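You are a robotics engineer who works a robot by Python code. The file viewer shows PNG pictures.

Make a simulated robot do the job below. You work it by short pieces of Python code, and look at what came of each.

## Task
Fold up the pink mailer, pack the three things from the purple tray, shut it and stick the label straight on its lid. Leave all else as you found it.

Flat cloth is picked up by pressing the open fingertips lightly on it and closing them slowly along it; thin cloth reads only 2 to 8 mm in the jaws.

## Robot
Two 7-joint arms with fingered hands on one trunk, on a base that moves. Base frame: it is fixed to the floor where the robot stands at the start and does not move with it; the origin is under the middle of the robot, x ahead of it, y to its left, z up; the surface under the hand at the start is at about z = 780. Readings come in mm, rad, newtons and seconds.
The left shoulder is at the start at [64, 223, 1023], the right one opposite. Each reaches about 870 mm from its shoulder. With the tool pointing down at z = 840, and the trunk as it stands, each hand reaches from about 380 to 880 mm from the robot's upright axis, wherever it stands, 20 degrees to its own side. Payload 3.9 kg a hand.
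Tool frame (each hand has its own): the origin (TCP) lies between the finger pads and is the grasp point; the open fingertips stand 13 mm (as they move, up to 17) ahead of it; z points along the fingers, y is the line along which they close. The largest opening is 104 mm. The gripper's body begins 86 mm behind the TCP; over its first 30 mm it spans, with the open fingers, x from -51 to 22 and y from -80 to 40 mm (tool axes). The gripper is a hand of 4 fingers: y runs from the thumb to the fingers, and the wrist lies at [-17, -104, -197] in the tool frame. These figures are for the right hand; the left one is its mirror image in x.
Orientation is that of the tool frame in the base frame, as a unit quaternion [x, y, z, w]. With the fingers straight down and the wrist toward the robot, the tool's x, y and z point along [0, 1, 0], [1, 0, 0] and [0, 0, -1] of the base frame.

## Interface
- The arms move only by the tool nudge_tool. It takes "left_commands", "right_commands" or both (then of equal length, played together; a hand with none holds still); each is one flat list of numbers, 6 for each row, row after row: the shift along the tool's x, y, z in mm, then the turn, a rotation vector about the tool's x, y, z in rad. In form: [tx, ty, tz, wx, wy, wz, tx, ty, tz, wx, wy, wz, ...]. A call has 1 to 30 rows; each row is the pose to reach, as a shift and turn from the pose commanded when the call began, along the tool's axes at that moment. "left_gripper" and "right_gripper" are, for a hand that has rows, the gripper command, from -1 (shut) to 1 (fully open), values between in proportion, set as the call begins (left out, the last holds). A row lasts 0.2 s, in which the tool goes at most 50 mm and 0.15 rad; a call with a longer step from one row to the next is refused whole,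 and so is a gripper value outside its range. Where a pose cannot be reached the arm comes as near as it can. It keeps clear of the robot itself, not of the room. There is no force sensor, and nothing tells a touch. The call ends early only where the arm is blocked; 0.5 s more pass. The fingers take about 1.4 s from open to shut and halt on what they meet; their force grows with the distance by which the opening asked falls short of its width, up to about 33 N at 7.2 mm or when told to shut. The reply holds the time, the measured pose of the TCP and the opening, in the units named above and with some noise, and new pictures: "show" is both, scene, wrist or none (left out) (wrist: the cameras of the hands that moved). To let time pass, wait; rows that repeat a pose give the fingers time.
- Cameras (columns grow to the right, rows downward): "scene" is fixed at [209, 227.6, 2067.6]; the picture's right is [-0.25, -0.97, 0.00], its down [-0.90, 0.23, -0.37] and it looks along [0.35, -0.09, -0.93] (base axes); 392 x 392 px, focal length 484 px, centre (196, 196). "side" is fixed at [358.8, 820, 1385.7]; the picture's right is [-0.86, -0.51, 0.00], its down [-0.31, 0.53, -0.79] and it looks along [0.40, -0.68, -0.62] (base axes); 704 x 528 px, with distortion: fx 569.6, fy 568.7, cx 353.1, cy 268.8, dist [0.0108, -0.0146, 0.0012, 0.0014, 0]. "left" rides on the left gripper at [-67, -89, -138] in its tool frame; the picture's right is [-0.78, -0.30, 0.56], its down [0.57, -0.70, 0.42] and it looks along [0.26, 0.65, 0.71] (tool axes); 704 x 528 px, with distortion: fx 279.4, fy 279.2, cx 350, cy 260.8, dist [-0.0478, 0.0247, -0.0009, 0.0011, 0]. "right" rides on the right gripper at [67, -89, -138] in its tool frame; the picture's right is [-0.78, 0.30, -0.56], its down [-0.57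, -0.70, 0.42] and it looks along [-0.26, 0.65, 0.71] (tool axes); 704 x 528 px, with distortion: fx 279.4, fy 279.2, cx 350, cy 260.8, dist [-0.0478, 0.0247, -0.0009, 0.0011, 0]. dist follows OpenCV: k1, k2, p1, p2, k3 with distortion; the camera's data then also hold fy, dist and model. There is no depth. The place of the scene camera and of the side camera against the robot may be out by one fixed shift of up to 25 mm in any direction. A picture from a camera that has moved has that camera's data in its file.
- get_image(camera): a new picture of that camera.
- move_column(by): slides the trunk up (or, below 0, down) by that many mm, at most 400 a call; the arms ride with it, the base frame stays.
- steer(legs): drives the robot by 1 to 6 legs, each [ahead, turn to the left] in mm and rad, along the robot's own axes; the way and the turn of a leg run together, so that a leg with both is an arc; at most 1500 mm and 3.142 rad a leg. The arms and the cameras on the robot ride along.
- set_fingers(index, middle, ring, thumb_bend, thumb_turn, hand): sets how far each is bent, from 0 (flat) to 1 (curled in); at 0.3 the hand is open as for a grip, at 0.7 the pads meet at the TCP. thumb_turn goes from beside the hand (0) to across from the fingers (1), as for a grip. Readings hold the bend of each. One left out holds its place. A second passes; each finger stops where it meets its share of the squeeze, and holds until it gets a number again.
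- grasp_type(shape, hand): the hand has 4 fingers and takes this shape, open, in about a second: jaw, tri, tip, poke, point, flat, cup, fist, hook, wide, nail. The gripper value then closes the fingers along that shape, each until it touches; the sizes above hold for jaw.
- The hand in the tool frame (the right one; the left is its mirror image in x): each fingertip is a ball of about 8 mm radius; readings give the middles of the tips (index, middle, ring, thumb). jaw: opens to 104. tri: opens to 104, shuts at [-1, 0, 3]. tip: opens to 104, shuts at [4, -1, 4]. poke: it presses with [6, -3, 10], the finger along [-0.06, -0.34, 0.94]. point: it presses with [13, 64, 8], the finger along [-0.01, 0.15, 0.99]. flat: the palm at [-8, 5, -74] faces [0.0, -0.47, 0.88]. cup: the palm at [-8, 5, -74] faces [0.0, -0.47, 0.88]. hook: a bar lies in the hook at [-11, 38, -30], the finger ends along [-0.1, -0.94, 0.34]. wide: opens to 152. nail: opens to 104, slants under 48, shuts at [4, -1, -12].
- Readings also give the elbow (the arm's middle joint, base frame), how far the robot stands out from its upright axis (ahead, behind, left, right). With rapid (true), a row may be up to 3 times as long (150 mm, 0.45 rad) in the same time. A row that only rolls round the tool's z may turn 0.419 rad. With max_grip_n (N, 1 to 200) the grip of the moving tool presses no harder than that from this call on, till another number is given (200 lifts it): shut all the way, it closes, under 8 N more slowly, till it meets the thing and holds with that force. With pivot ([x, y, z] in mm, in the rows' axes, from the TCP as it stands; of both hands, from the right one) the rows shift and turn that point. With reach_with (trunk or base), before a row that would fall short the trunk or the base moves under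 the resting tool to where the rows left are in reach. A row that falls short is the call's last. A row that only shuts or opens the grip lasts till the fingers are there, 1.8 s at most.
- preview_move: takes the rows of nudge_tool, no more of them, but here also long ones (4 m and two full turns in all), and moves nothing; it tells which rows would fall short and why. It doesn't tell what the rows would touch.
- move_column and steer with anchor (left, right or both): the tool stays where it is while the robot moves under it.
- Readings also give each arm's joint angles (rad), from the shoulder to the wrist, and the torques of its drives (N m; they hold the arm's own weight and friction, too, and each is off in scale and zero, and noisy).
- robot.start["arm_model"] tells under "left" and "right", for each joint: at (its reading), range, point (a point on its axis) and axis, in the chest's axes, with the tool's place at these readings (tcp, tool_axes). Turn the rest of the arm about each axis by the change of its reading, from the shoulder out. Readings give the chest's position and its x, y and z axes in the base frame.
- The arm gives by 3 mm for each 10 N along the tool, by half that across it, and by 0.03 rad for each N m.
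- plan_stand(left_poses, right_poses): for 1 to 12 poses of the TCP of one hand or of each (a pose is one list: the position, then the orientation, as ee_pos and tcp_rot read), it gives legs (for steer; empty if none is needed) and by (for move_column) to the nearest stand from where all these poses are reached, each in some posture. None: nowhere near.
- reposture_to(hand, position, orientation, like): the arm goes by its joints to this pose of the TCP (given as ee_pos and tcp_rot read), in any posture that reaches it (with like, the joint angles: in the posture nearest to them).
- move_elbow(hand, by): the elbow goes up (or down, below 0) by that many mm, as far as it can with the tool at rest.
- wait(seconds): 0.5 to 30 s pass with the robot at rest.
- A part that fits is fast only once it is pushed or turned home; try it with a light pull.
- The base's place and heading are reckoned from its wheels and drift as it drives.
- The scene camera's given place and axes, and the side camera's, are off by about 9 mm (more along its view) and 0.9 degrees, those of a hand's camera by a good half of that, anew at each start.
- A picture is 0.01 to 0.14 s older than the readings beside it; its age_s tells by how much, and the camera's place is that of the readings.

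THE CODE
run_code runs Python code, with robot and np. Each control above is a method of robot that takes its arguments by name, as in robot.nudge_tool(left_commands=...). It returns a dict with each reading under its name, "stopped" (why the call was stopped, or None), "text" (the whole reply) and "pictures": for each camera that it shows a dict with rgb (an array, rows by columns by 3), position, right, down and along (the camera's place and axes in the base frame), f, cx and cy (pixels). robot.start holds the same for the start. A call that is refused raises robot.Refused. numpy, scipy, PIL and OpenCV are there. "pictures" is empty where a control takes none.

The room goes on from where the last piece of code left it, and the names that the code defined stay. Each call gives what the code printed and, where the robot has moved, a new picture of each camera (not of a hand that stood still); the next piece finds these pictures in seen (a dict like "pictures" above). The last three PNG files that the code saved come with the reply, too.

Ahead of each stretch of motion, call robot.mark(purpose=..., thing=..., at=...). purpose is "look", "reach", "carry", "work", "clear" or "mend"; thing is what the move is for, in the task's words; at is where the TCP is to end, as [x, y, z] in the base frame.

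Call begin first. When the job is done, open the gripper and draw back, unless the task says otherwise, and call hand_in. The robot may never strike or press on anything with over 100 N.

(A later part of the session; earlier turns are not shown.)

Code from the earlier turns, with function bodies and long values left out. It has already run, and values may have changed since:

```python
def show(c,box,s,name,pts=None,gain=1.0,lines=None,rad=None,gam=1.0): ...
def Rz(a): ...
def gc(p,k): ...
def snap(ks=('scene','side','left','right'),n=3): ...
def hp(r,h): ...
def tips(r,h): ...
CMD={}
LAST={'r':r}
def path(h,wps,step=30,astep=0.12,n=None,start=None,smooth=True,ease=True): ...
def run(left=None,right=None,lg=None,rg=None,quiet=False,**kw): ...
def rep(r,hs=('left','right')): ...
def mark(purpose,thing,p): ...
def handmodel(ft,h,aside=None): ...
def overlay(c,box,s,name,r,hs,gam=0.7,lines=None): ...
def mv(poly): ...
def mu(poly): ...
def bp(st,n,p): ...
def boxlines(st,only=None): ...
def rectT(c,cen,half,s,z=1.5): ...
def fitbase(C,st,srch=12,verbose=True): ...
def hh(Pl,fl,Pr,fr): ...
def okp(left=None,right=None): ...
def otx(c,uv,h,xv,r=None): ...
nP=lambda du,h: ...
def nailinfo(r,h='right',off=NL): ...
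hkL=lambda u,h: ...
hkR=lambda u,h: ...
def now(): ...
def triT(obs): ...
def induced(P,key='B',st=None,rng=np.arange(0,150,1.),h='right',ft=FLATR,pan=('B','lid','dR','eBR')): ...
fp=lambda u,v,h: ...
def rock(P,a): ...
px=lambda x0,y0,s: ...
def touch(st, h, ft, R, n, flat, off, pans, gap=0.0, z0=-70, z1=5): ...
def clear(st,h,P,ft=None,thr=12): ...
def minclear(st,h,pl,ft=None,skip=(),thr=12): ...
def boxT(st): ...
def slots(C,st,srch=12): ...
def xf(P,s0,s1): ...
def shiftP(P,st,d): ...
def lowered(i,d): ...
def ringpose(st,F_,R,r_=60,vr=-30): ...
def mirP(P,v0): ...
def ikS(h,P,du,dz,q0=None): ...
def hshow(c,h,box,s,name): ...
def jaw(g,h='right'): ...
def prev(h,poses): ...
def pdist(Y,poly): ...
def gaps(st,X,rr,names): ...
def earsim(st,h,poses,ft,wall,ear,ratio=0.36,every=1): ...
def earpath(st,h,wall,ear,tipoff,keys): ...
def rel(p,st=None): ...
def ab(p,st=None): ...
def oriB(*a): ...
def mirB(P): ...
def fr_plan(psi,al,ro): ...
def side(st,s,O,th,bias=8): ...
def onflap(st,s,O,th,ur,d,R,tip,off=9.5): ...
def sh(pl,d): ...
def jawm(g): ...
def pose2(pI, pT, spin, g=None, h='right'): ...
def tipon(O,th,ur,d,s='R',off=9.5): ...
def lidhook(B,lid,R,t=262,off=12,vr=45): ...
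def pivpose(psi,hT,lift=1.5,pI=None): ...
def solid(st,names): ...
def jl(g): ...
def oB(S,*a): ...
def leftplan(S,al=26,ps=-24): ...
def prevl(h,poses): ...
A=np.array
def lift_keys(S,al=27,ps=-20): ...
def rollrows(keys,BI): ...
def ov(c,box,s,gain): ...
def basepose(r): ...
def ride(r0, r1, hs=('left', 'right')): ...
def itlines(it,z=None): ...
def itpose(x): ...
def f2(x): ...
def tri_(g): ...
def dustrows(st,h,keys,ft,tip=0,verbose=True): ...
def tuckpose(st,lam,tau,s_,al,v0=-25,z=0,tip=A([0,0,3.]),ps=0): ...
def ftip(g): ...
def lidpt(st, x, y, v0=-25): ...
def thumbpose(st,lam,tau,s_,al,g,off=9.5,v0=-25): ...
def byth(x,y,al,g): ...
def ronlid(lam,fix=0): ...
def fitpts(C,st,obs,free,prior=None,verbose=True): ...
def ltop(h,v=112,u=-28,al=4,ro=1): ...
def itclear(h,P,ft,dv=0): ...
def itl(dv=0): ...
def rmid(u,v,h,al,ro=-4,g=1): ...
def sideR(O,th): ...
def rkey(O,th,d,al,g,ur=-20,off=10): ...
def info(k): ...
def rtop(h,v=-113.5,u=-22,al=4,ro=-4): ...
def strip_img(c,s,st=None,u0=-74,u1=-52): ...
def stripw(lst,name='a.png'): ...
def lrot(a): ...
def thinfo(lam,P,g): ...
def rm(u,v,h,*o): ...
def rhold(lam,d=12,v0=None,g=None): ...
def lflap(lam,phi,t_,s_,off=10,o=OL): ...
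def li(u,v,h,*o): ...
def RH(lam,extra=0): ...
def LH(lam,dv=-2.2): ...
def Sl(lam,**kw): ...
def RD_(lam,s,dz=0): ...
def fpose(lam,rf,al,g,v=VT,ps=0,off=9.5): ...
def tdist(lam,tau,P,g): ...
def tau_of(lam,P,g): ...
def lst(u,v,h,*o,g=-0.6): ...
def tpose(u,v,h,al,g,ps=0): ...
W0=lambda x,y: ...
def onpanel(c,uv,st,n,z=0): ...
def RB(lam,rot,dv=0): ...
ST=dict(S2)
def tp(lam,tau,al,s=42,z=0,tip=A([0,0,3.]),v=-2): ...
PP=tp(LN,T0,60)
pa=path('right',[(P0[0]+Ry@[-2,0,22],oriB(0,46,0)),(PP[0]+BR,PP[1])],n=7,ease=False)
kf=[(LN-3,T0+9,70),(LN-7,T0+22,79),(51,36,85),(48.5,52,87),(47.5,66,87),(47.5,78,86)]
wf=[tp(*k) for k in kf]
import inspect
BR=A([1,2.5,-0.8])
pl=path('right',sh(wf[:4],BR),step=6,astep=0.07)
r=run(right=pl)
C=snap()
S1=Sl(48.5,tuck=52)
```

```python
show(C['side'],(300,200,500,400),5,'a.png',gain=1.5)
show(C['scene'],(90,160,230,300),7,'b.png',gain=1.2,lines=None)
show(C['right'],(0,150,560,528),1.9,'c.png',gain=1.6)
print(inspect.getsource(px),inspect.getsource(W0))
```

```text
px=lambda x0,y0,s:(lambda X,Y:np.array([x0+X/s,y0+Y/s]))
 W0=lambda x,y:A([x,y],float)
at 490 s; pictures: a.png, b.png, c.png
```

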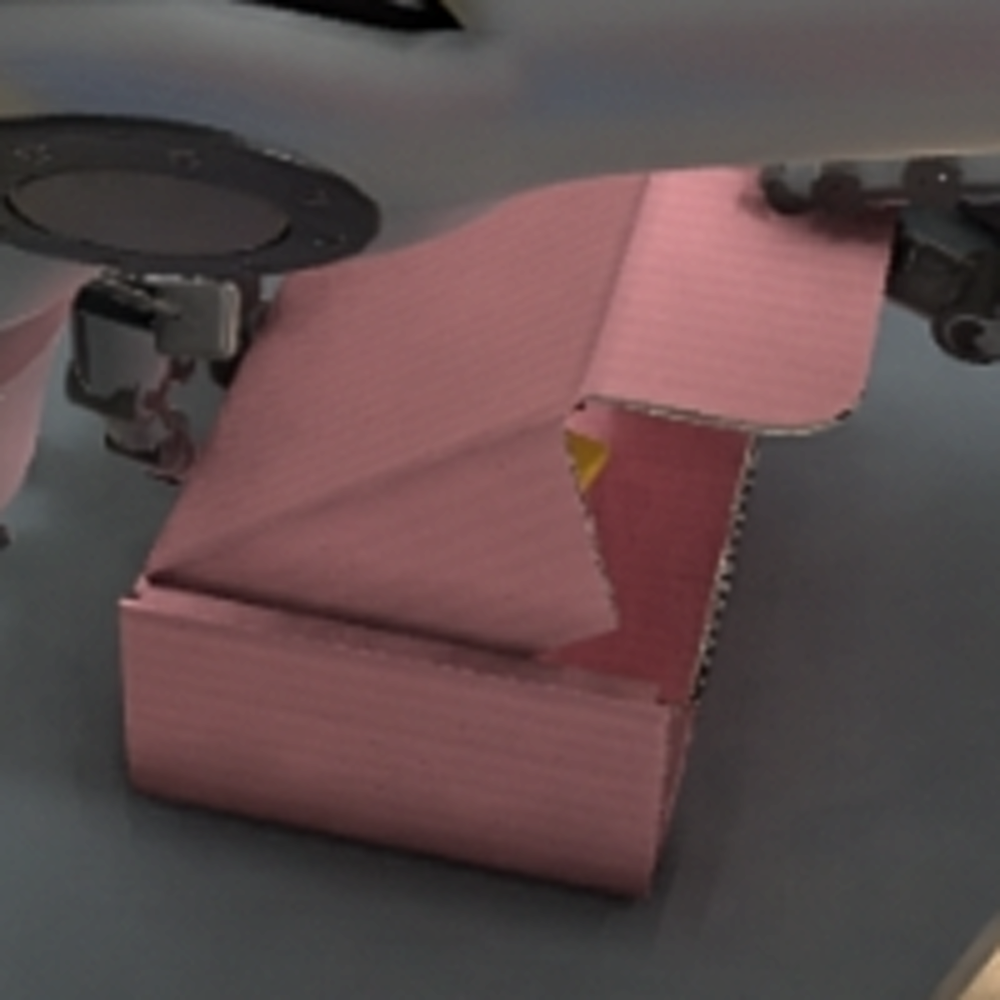

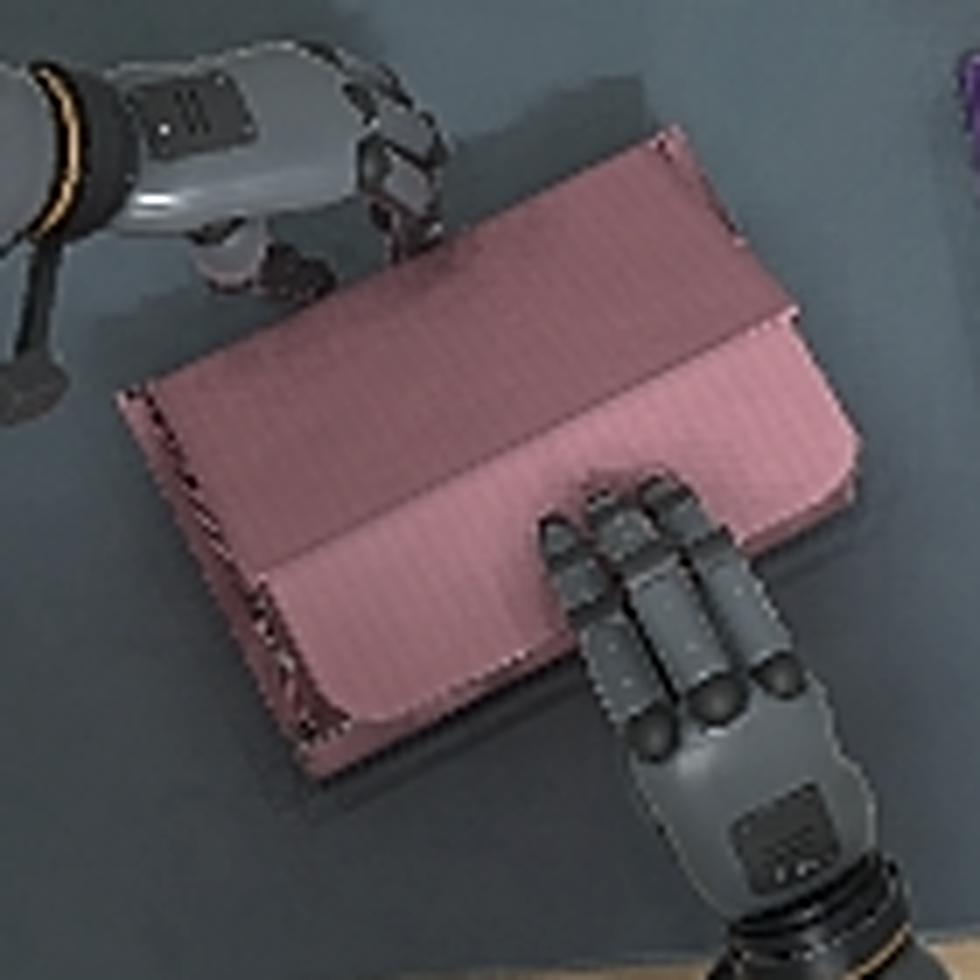

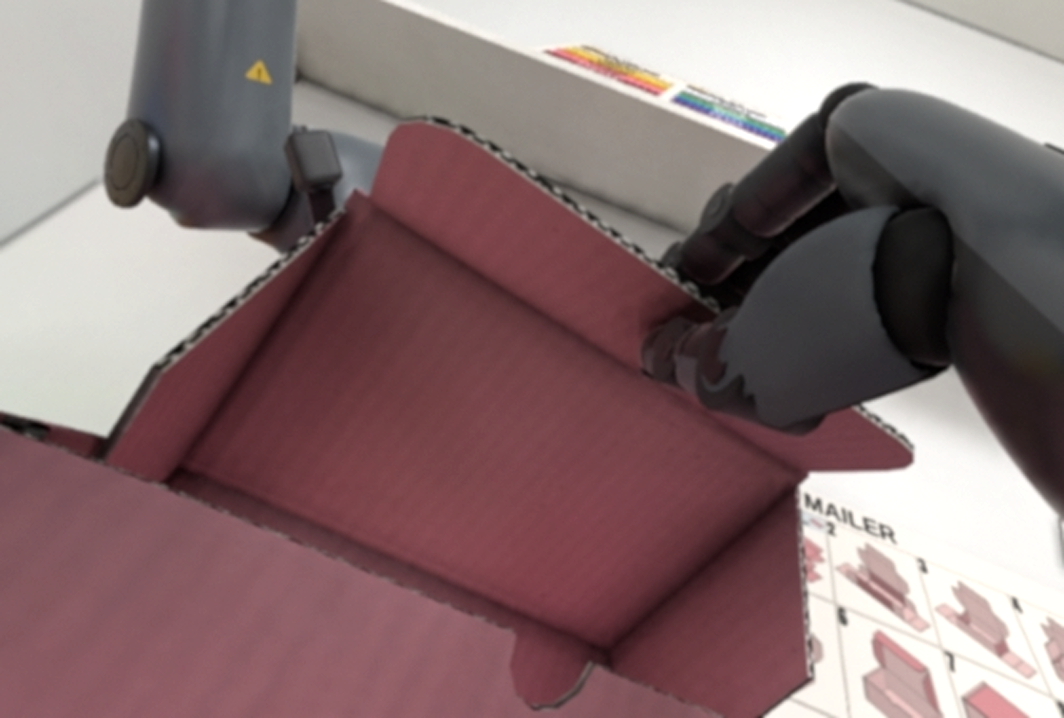

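```python
S_=px(300,200,5); Sc=px(90,160,7); Rr=px(0,150,1.9)
obs=[('side','lid',(292,107,-1.5),S_(580,398)),('side','oL',(76,192,-1.5),S_(120,603)),('side','oL',(-76,192,-1.5),S_(666,706)),('side','oL',(-76,118,-1.5),S_(650,897)),('side','oL',(76,118,-1.5),S_(133,790)),('side','tuck',(359,80),S_(862,395)),
('scene','lid',(292,107,-1.5),Sc(247,578)),('scene','lid',(292,-107,-1.5),Sc(798,310)),('scene','oL',(76,192,-1.5),Sc(115,397)),('scene','oR',(76,-192,-1.5),Sc(678,125)),
('right','lid',(292,107),Rr(357,192)),('right','lid',(292,-107),Rr(806,474)),('right','tuck',(359,80),Rr(462,133)),('right','F',(-147,11),Rr(513,632)),('right','F',(-147,-11),Rr(598,663))]
S2=fitpts(C,Sl(51,tuck=40),obs,['u','v','yaw','lid','F','B','tuck'],prior={'F':3,'B':2})
S3=fitpts(C,Sl(51,tuck=40),obs,['u','v','yaw','lid','F','B','tuck','pitch','h'],prior={'F':3,'B':2})
print(S2['lid']+S2['B']-90)
for S in (S2,): 
    R_,t_=boxT(S)['tuck']
    for t in tips(r,'right'): print(((A(t)-t_)@R_).round(1))
print(rel(tips(r,'left')[0],S2))
```

```text
{'u': -10.0, 'v': -90.9, 'yaw': 23.5, 'lid': 52.4, 'F': 86.6, 'B': 90.8, 'tuck': 38.3} res [ 1.5  0.4  1.4  0.6  0.5  0.7  0.9  0.5  1.   0.1  2.5  3.2 11.3  4.1  6.2]
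{'u': -11.8, 'v': -90.3, 'yaw': 23.1, 'lid': 53.9, 'F': 82.4, 'B': 90.5, 'tuck': 37.0, 'pitch': 0.9, 'h': 0.1} res [2.8 0.4 0.7 0.6 0.2 0.9 0.2 0.4 0.8 0.4 5.4 2.8 6.8 1.  1. ]
53.21621373937208
[329.4   7.7  -9.2]
[330.3 -10.6 -10.1]
[333.5 -29.4  -9.1]
[332.   -0.1   5.8]
[82.1 -3.6 63.7]
at 490 s; pictures: none, as the robot has not moved
```

```python
ST=dict(S2,F=87.5); Ry=Rz(ST['yaw'])
print(rel(CMD['right'][0]),rel(hp(r,'right')[0]) if callable(hp) else '', rel(tp(53.2,38.3,87,39)[0]))
off=CMD['right'][0]-tp(53.2,38.3,87,39)[0]; print(off@Ry)
kf=[(50.5,50,87),(48.5,60,87),(48,68,87)]
wf=[tp(*k,s=39) for k in kf]
for k,P in zip(kf,wf): print(np.round(k),rel(P[0]),{n:v[:2] for n,v in clear(Sl(k[0],tuck=k[1]),'right',P,jawm(-.93),15).items()})
```

```text
[-80.7   2.9 160.8] [-85.7   0.6 162.8] [-85.2  -2.  159. ]
[4.5 4.9 1.8]
[50. 50. 87.] [-80.3  -2.  158.3] {'tuck': (-0.2, 'm11')}
[48. 60. 87.] [-75.6  -2.  156.9] {'tuck': (-0.7, 'm11')}
[48 68 87] [-72.9  -2.  153.1] {'tuck': (-2.3, 't8')}
at 490 s; pictures: none, as the robot has not moved
```

```python
w=[(P[0]+off+Ry@[k,0,-k*0.7],P[1]) for P,k in zip(wf,(0.5,1,1))]
pl=path('right',w,step=3)
print(len(pl),okp(right=pl))
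mark('work','pink mailer tuck flap',w[-1][0])
r=run(right=pl,max_grip_n=9,rg=-1)
print([rel(t) for t in tips(r,'right')])
C=snap(); S1=Sl(48,tuck=68)
show(C['side'],(300,200,500,400),5,'a.png',gain=1.5,lines=boxlines(S1,['lid','tuck','oL']))
show(C['scene'],(90,160,230,300),7,'b.png',gain=1.2,lines=None)
show(C['right'],(0,150,560,528),1.9,'c.png',gain=1.6)
```

```text
7 True
right tcp [ -77.8 -121.4  158.3] err [-4.9 -6.2  4.1] aerr [ 0.5 -1.2 -0.3] gap 0.3 q [-18.  10. -38.  89.   9.  58. -14.] elb [-533. -344.  223.]
    tips [[-76.8, -113.1, 164.2], [-69.3, -130.2, 165.1], [-65.9, -148.2, 165.1], [-75.3, -119.7, 148.7]] bend [0.7, 0.7, 0.71, 0.7, 1.0]
[array([-70.1,   6.3, 164.2]), array([-70. , -12.4, 165.1]), array([-74.1, -30.3, 165.1]), array([-71.3,  -0.3, 148.7])]
at 492 s; pictures: scene, right, side, a.png, b.png, c.png
```

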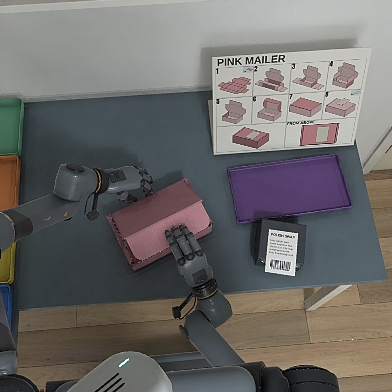

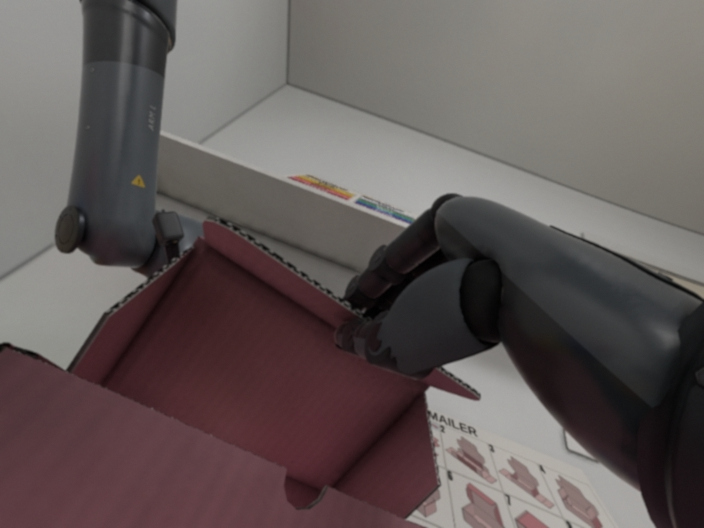

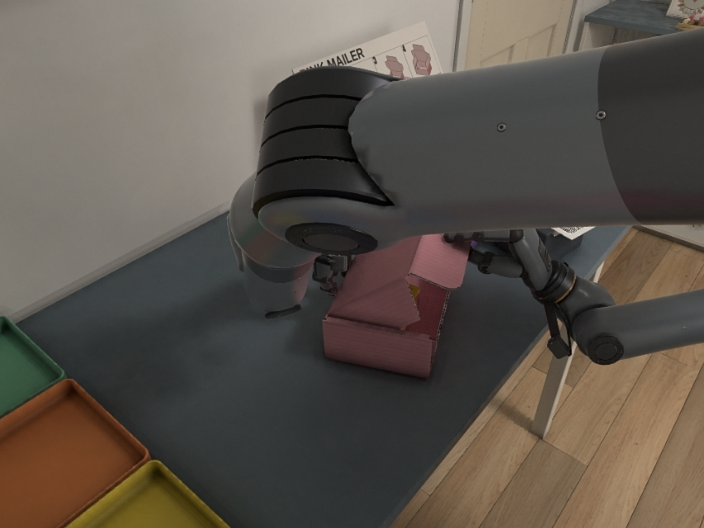

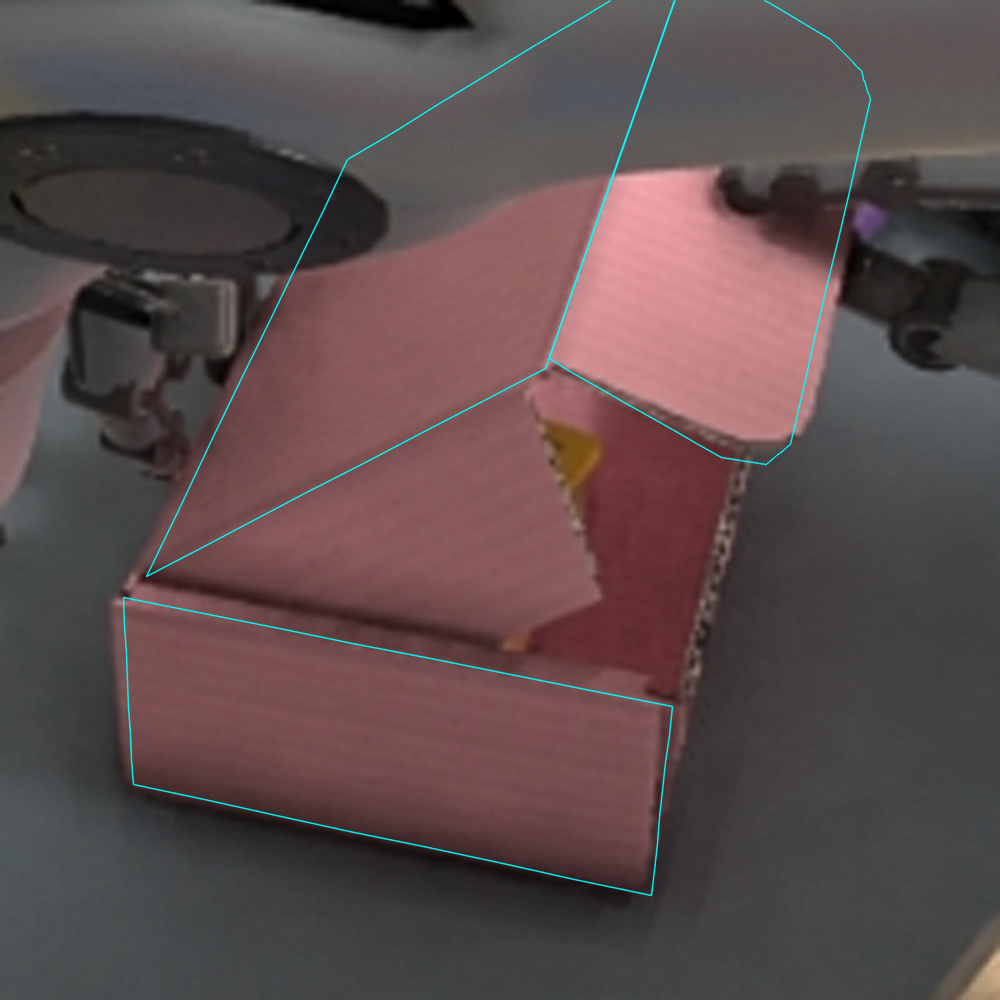

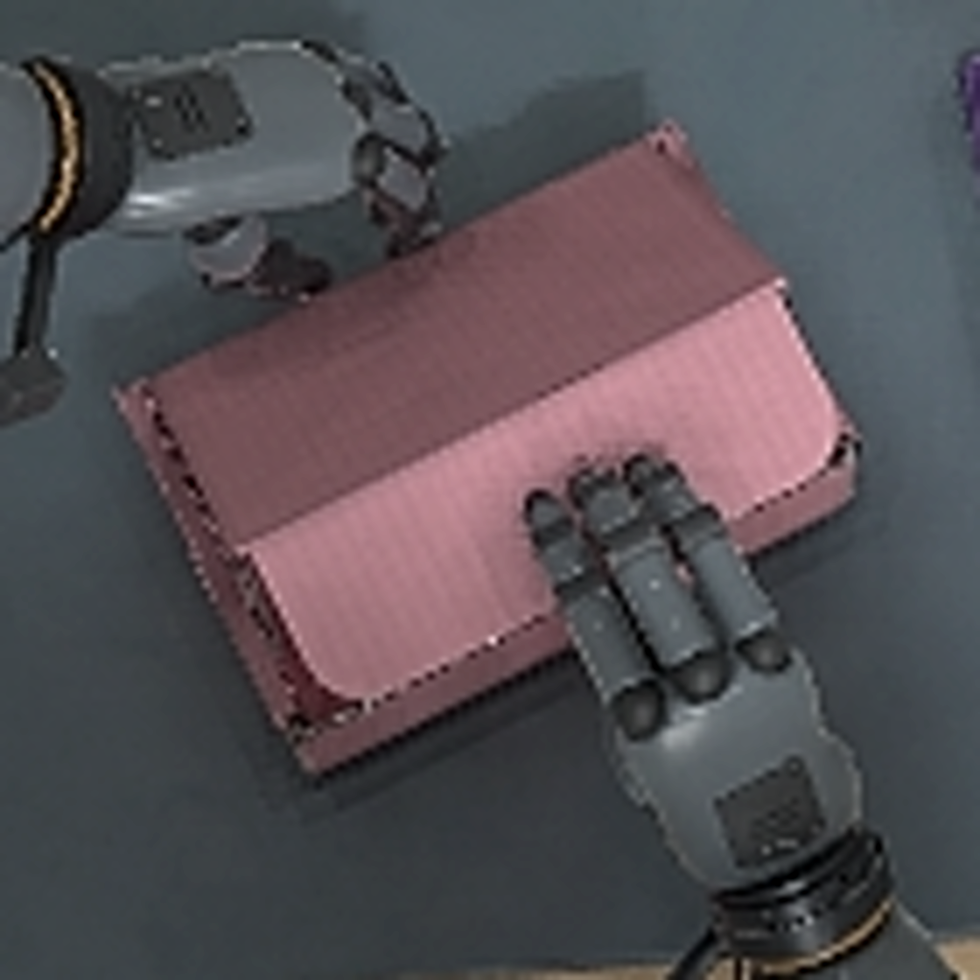

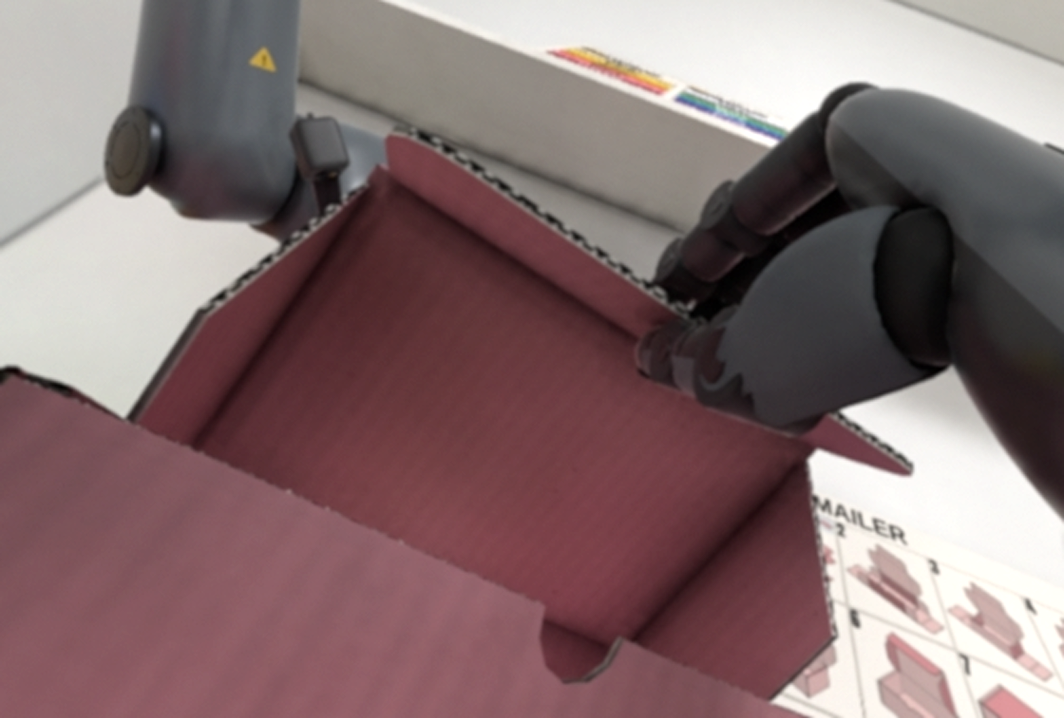

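```python
obs=[('side','lid',(292,107,-1.5),S_(545,362)),('side','oL',(76,192,-1.5),S_(112,601)),('side','oL',(-76,192,-1.5),S_(660,706)),('side','oL',(-76,118,-1.5),S_(648,893)),('side','oL',(76,118,-1.5),S_(128,786)),('side','tuck',(359,80),S_(812,412)),
('scene','lid',(292,107,-1.5),Sc(237,550)),('scene','lid',(292,-107,-1.5),Sc(786,280)),('scene','oL',(76,192,-1.5),Sc(112,393)),('scene','oR',(76,-192,-1.5),Sc(672,119)),
('right','lid',(292,107),Rr(380,168)),('right','lid',(292,-107),Rr(812,450)),('right','F',(-147,11),Rr(541,603)),('right','F',(-147,-11),Rr(622,640))]
S2=fitpts(C,Sl(48,tuck=58),obs,['u','v','yaw','lid','F','B','tuck'],prior={'F':3,'B':2})
print(S2['lid']+S2['B']-90)
R_,t_=boxT(S2)['tuck']
for t in tips(r,'right'): print(((A(t)-t_)@R_).round(1))
print(rel(tips(r,'left')[0],S2), tips(r,'left')[0]-CMD['left'][0])
rep(r,['left'])
```

```text
{'u': -6.5, 'v': -90.3, 'yaw': 24.6, 'lid': 48.2, 'F': 86.2, 'B': 90.8, 'tuck': 59.1} res [ 0.9  0.9  1.6  0.2  0.6  0.9  1.   1.8  0.9  0.8  0.5  1.9 16.5 14.3]
48.930550226864824
[328.6   8.5  -7.6]
[328.6 -10.2  -8.5]
[332.7 -28.   -9.9]
[334.7   1.9   6.7]
[79.7 -3.9 63.8] [  0.4 -13.8   3.1]
left tcp [ 68.9 -40.5  62.9] err [1.6 6.4 2.1] aerr [-0.   0.   0.5] gap 21.0 q [  73.   39. -120.   66.   22.   28.   64.] elb [-189.  237.  447.]
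    tips [[67.6, -60.7, 63.8], [86.1, -53.3, 61.4], [104.9, -46.6, 63.8], [61.3, -24.4, 56.5]] bend [0.62, 0.62, 0.62, 0.62, 1.0]
at 492 s; pictures: none, as the robot has not moved
```

```python
ST=dict(S2,F=87.5); Ry=Rz(ST['yaw'])
Pa=tp(48.9,59.1,87,39); Pb=tp(48.5,68,87,39); Pc=tp(48.5,76,87,39)
P0=CMD['right']
w=[(P0[0]+P[0]-Pa[0]+Ry@[0,1,0],P0[1]) for P in (Pb,Pc)]
print([rel(P[0]) for P in [P0]+w])
pl=path('right',w,step=2.5)
print(len(pl),okp(right=pl))
mark('work','pink mailer tuck flap',w[-1][0])
r=run(right=pl,max_grip_n=6,rg=-1)
print([rel(t) for t in tips(r,'right')])
C=snap(); S1=Sl(48.5,tuck=76)
show(C['side'],(300,200,500,400),5,'a.png',gain=1.5,lines=boxlines(S1,['lid','tuck','oL']))
show(C['scene'],(90,160,230,300),7,'b.png',gain=1.2,lines=None)
show(C['right'],(0,150,560,528),1.9,'c.png',gain=1.6)
```

```text
[array([-70.8,   5.1, 154.2]), array([-68. ,   6.1, 149.6]), array([-65.2,   6.1, 144.9])]
6 True
right tcp [ -73.4 -117.1  150.9] err [-5.1 -5.2  6. ] aerr [ 0.7 -2.2 -0.1] gap 0.3 q [-14.  13. -43.  87.  17.  60. -19.] elb [-511. -362.  220.]
    tips [[-71.8, -108.7, 159.3], [-64.5, -125.1, 159.8], [-60.3, -143.9, 157.5], [-69.6, -116.1, 139.1]] bend [0.66, 0.68, 0.7, 0.7, 1.0]
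[array([-67.1,  10.5, 159.3]), array([-67.2,  -7.5, 159.8]), array([-71.2, -26.3, 157.5]), array([-68.1,   2.8, 139.1])]
at 494 s; pictures: scene, right, side, a.png, b.png, c.png
```

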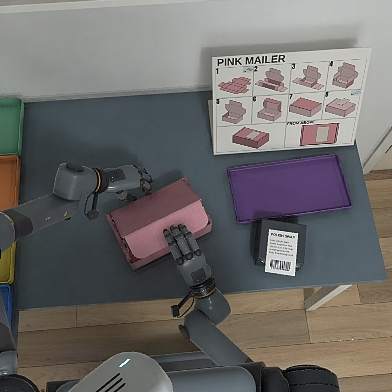

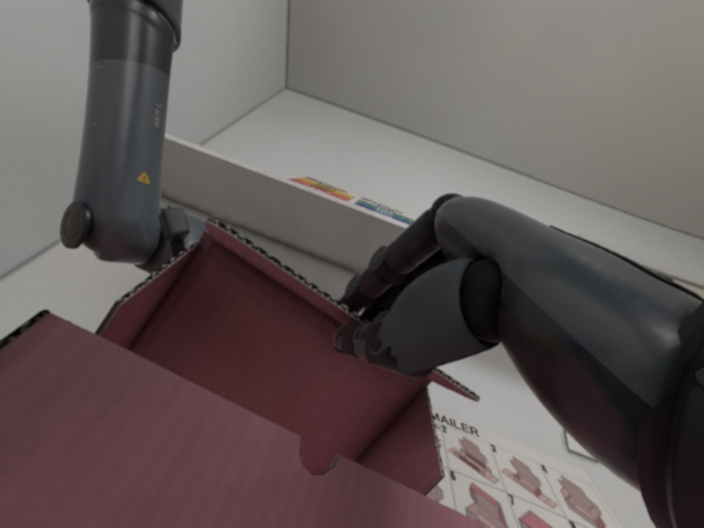

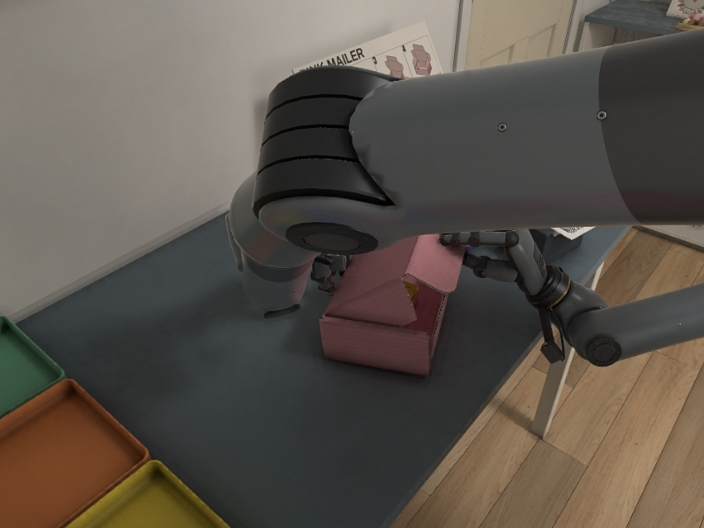

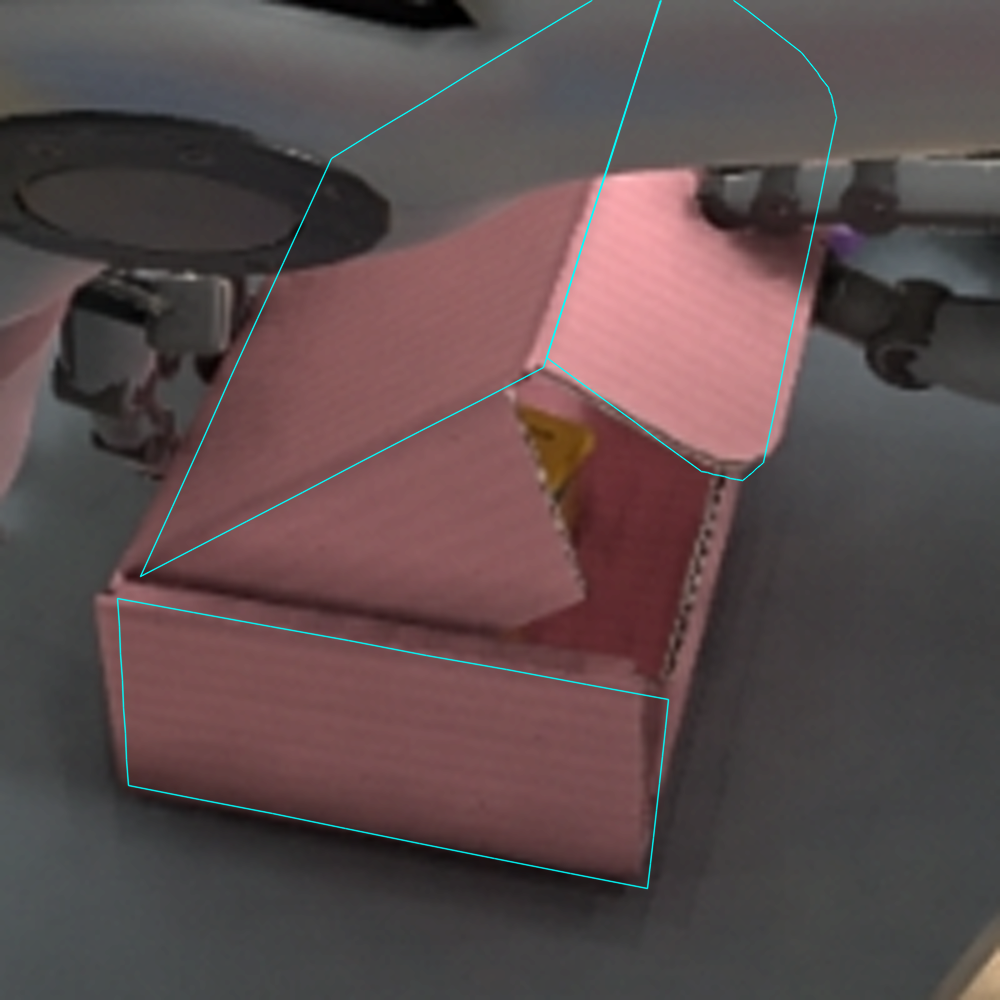

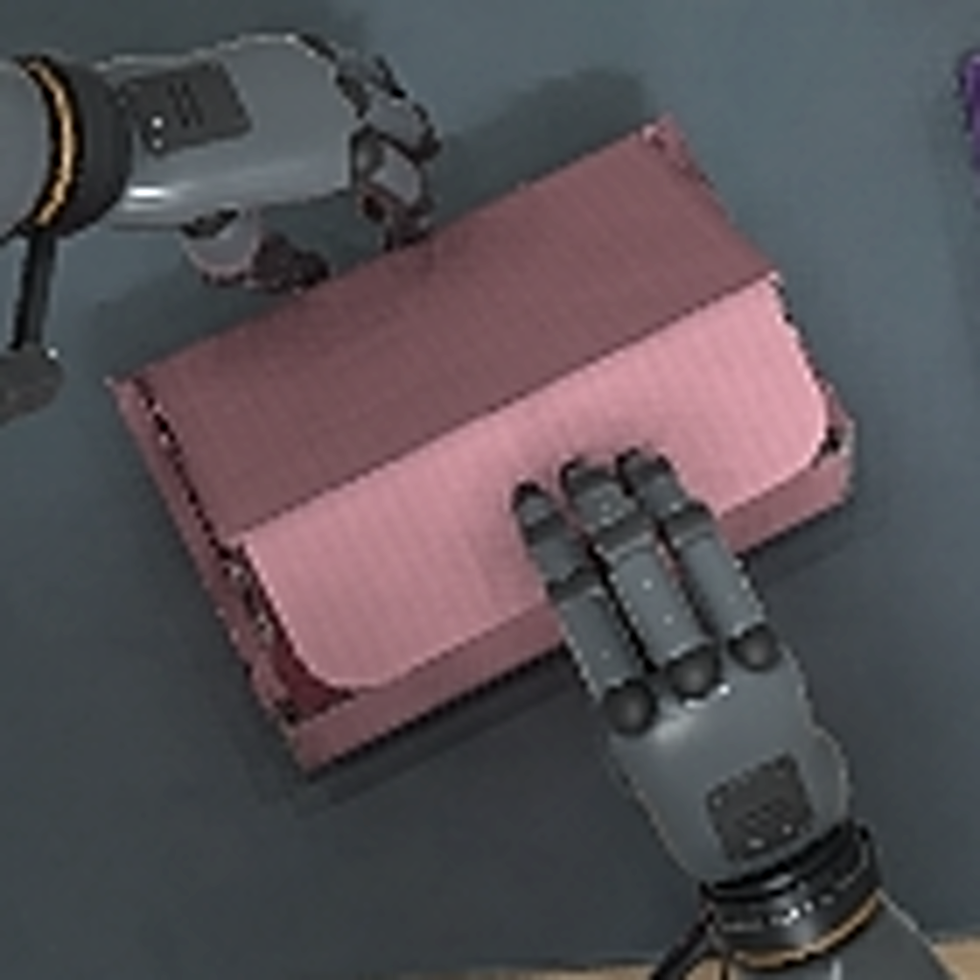

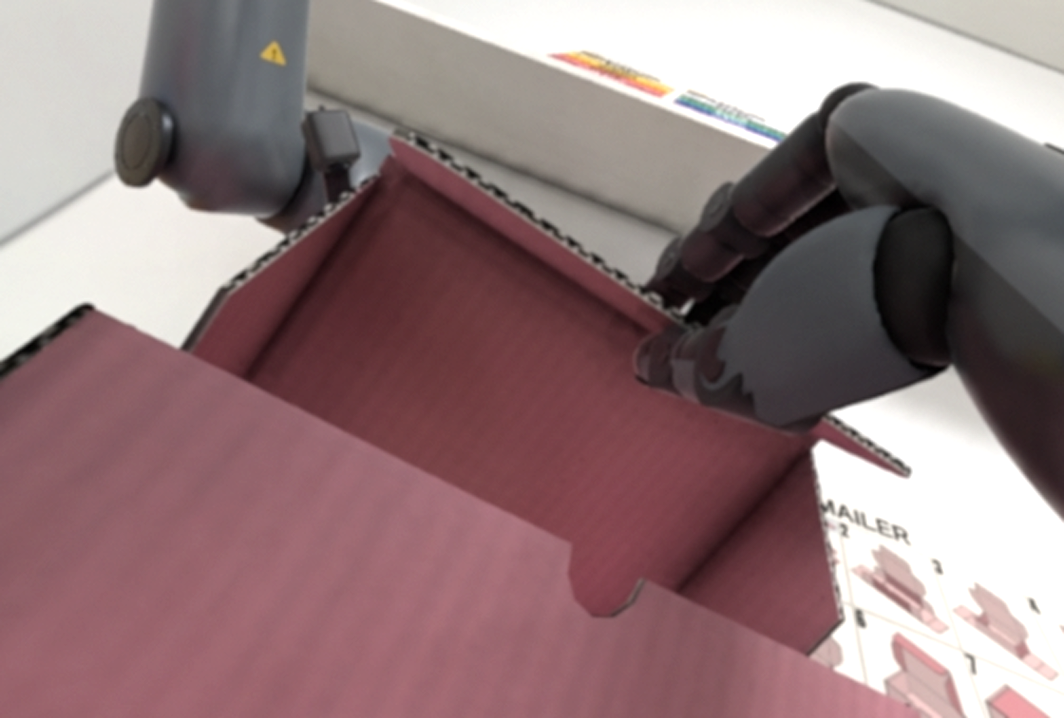

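```python
obs=[('side','lid',(292,107,-1.5),S_(525,364)),('side','oL',(76,192,-1.5),S_(96,597)),('side','oL',(-76,192,-1.5),S_(640,700)),('side','oL',(-76,118,-1.5),S_(643,880)),('side','oL',(76,118,-1.5),S_(122,784)),('side','tuck',(359,80),S_(782,432)),
('scene','lid',(292,107,-1.5),Sc(228,540)),('scene','lid',(292,-107,-1.5),Sc(778,270)),('scene','oL',(76,192,-1.5),Sc(105,382)),('scene','oR',(76,-192,-1.5),Sc(665,112)),
('right','lid',(292,107),Rr(392,157)),('right','lid',(292,-107),Rr(815,440)),('right','F',(-147,11),Rr(570,541)),('right','F',(-147,-11),Rr(643,580)),('right','F',(-147,115),Rr(92,307))]
S2=fitpts(C,Sl(48,tuck=66,pitch=3),obs,['u','v','yaw','lid','F','B','tuck','pitch','h'],prior={'F':2,'B':2})
print(S2['lid']+S2['B']-90)
R_,t_=boxT(S2)['tuck']
for t in tips(r,'right'): print(((A(t)-t_)@R_).round(1))
print(rel(bp(S2,'base',(74,0))),rel(bp(S2,'base',(-74,0))),rel(bp(S2,'lid',(147,0))),rel(bp(S2,'lid',(292,0))),rel(bp(S2,'tuck',(359,0))))
rep(r,['left'])
print(clear(S2,'right',hp(r,'right')))
```

```text
{'u': -8.0, 'v': -88.3, 'yaw': 23.8, 'lid': 54.5, 'F': 85.0, 'B': 89.2, 'tuck': 61.4, 'pitch': 3.4, 'h': 1.6} res [2.1 0.2 4.2 0.9 0.8 0.5 0.3 0.5 0.6 0.4 3.3 1.8 1.  0.9 0.5]
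53.68075787331895
[327.    7.1  -5.5]
[326.7 -10.9  -5.9]
[331.  -29.8  -5.1]
[335.3  -0.6  13. ]
[73.4  1.4  1.6] [-74.3   3.5  10.4] [78.9  1.3 74.4] [-32.6   2.9 167.1] [-94.9   3.8 142.4]
left tcp [ 72.5 -39.5  63. ] err [5.2 7.4 2.2] aerr [ 0.2 -0.1  0.8] gap 20.9 q [  73.   39. -120.   66.   22.   28.   64.] elb [-189.  237.  447.]
    tips [[71.5, -59.7, 63.9], [89.8, -52.2, 61.5], [108.6, -45.4, 64.0], [64.9, -23.4, 56.6]] bend [0.62, 0.62, 0.62, 0.62, 1.0]
{'tuck': (-4.4, 'r11', 'out')}
at 494 s; pictures: none, as the robot has not moved
```

```python
mark('work','pink mailer tuck flap',CMD['right'][0])
r=robot.set_fingers(thumb_bend=0.6,hand='right'); LAST['r']=r; rep(r,['right','left'])
C=snap(); S1=Sl(48.5,tuck=76)
show(C['side'],(300,200,500,400),5,'a.png',gain=1.5,lines=boxlines(S1,['lid','tuck','oL']))
show(C['scene'],(90,160,230,300),7,'b.png',gain=1.2,lines=None)
show(C['right'],(0,150,560,528),1.9,'c.png',gain=1.6)
```

```text
right tcp [ -71.8 -116.8  146.1] err [-3.5 -4.9  1.2] aerr [ 0.1 -0.8  0.1] gap 23.7 q [-14.  13. -43.  87.  17.  59. -19.] elb [-514. -360.  220.]
    tips [[-70.8, -107.2, 156.1], [-62.7, -124.6, 157.0], [-59.9, -144.5, 154.6], [-68.1, -117.8, 118.2]] bend [0.66, 0.67, 0.7, 0.67, 1.0]
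left tcp [ 70.1 -41.   63. ] err [2.8 5.9 2.2] aerr [-0.2  0.1  0.5] gap 21.4 q [  73.   39. -120.   66.   22.   29.   64.] elb [-187.  236.  450.]
    tips [[68.8, -61.2, 64.0], [87.3, -53.8, 61.5], [106.1, -47.1, 63.9], [62.5, -24.9, 56.6]] bend [0.62, 0.62, 0.62, 0.62, 1.0]
at 495 s; pictures: scene, right, left, side, a.png, b.png, c.png
```

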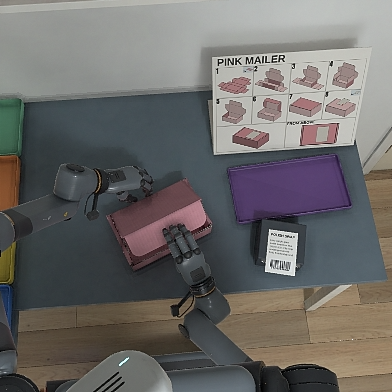

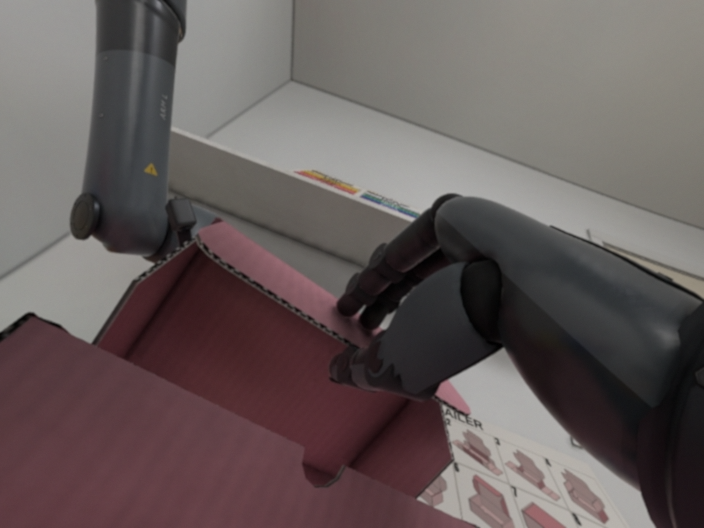

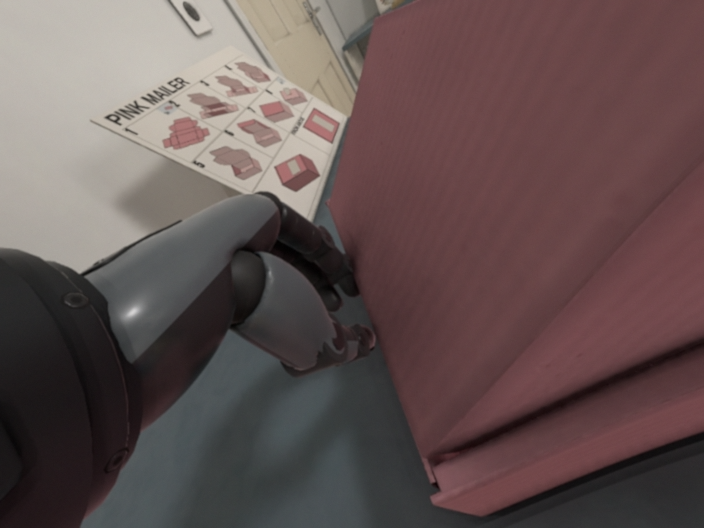

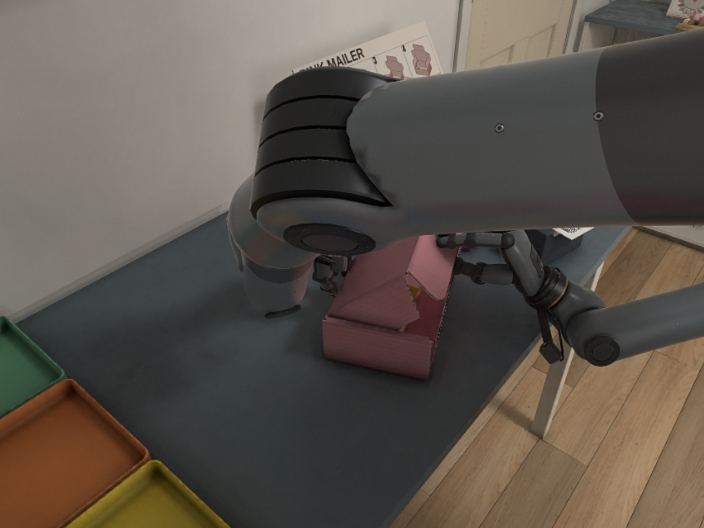

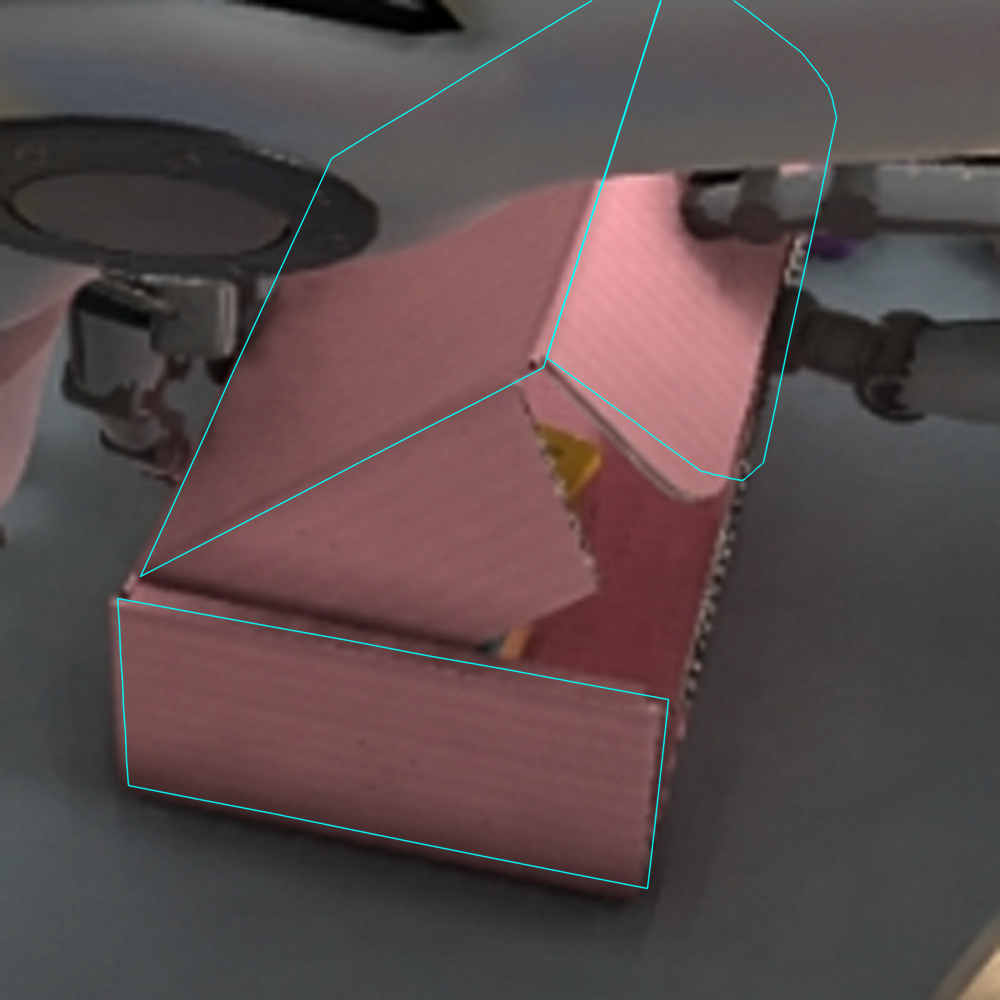

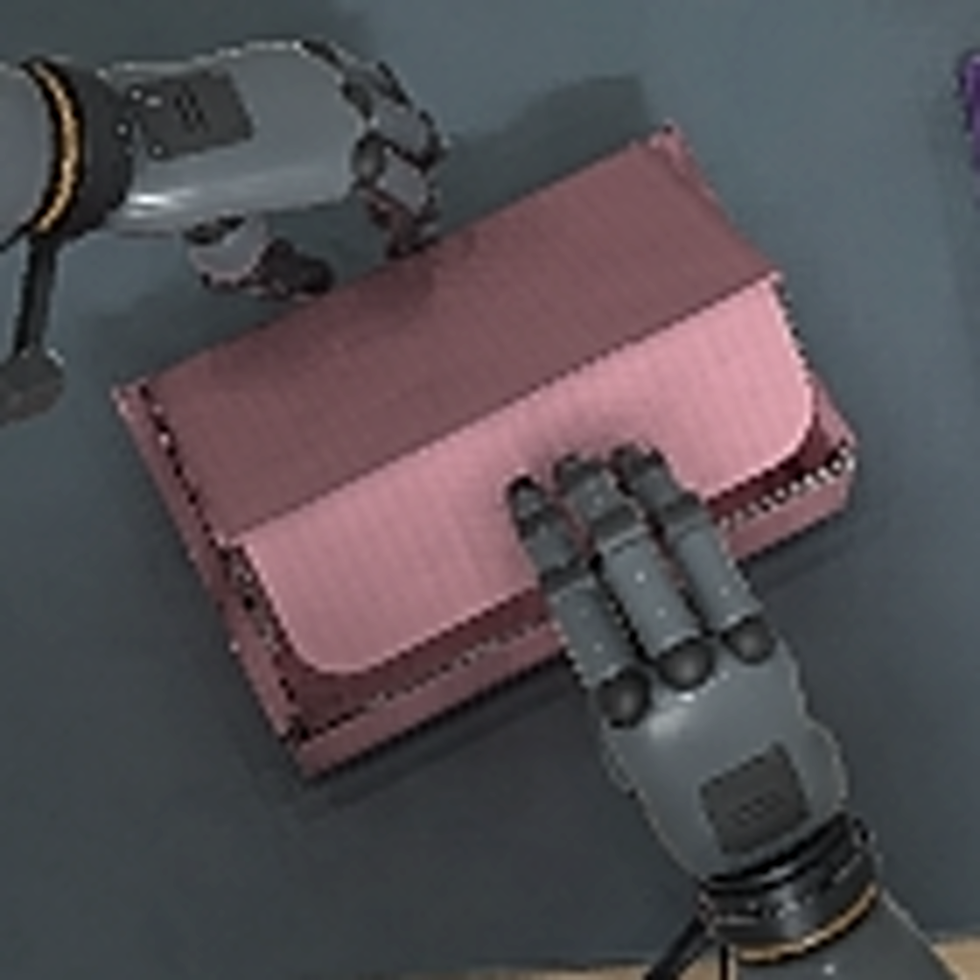

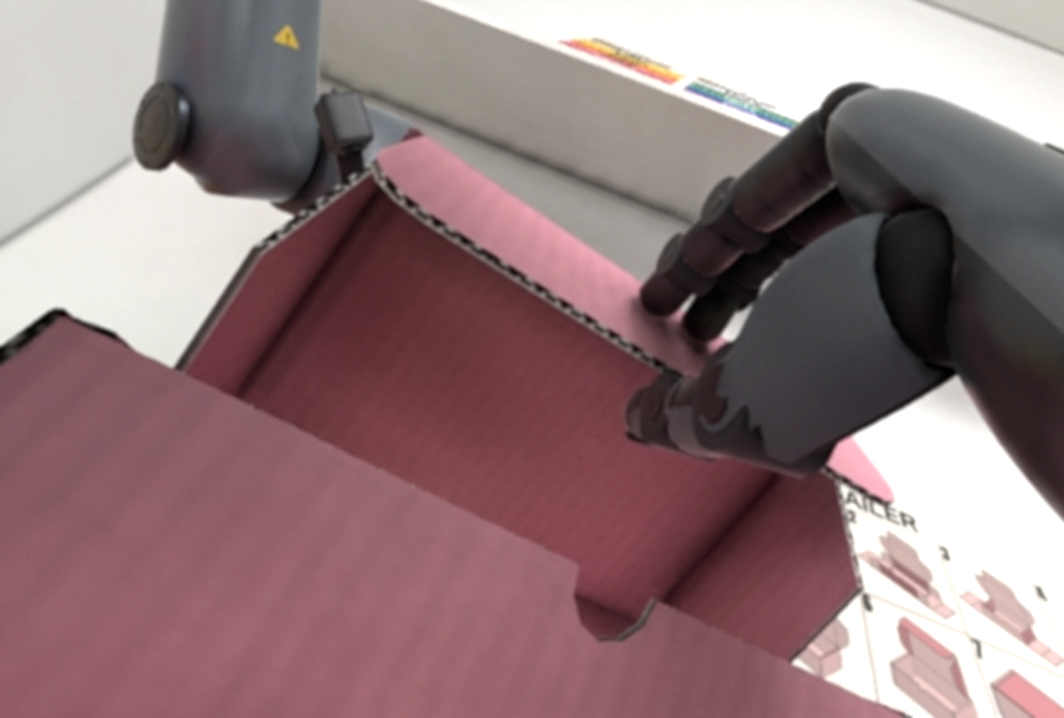

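```python
obs=[('side','lid',(292,107,-1.5),S_(528,356)),('side','oL',(76,192,-1.5),S_(112,601)),('side','oL',(-76,192,-1.5),S_(658,708)),('side','oL',(-76,118,-1.5),S_(645,897)),('side','oL',(76,118,-1.5),S_(124,786)),('side','tuck',(359,80),S_(730,478)),
('scene','lid',(292,107,-1.5),Sc(228,540)),('scene','lid',(292,-107,-1.5),Sc(778,270)),('scene','oL',(76,192,-1.5),Sc(110,393)),('scene','oR',(76,-192,-1.5),Sc(674,120)),
('right','tuck',(292,103,-1.5),Rr(413,131)),('right','F',(-147,11),Rr(577,563)),('right','F',(-147,-11),Rr(655,600)),('right','F',(-147,115),Rr(60,313))]
S2=fitpts(C,Sl(48,tuck=88,pitch=0.2),obs,['u','v','yaw','lid','F','B','tuck','pitch','h'],prior={'F':2,'B':2,'h':1})
print(S2['lid']+S2['B']-90)
R_,t_=boxT(S2)['tuck']
for t in tips(r,'right'): print(((A(t)-t_)@R_).round(1), rel(t,S2))
for n,p in [('base',(-74,0)),('F',(-147,0)),('F',(-147,100)),('lid',(147,0)),('lid',(292,0)),('tuck',(359,0))]: print(n,p,rel(bp(S2,n,p),S2))
print(clear(S2,'right',hp(r,'right')))
print(np.round(r['right_fingertips'],1))
show(C['right'],(0,150,560,528),1.9,'c.png',gain=1.6,lines=boxlines(S2,['lid','tuck','F']))
show(C['side'],(300,200,500,400),5,'a.png',gain=1.5,lines=boxlines(S2,['lid','tuck','oL','F']))
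```

```text
{'u': -8.8, 'v': -88.6, 'yaw': 23.5, 'lid': 48.7, 'F': 84.8, 'B': 89.7, 'tuck': 84.5, 'pitch': 0.2, 'h': 0.2} res [2.1 0.4 1.  1.  0.9 0.2 0.4 0.2 0.8 0.4 4.2 0.7 1.  1.2]
48.36965206050084
[324.    7.7 -10.8] [-64.3   7.7 156.1]
[323.  -11.5 -11.2] [-63.8 -11.5 157. ]
[328.6 -30.8 -13. ] [-69.2 -30.8 154.6]
[351.   -3.1  15.9] [-66.1  -3.1 118.2]
base (-74, 0) [-74.   -0.    0.6]
F (-147, 0) [-80.3   0.   73.4]
F (-147, 100) [-80.3 100.   73.4]
lid (147, 0) [74.6  0.  73.2]
lid (292, 0) [-33.4   0.  169.9]
tuck (359, 0) [-82.7   0.  124.5]
{'tuck': (0.3, 't8', 'in')}
[[  8.4  10.2   4.4]
 [-10.8  11.1   4.8]
 [-30.1   8.4  -0.5]
 [ -2.3 -27.8   4.1]]
at 495 s; pictures: c.png, a.png
```

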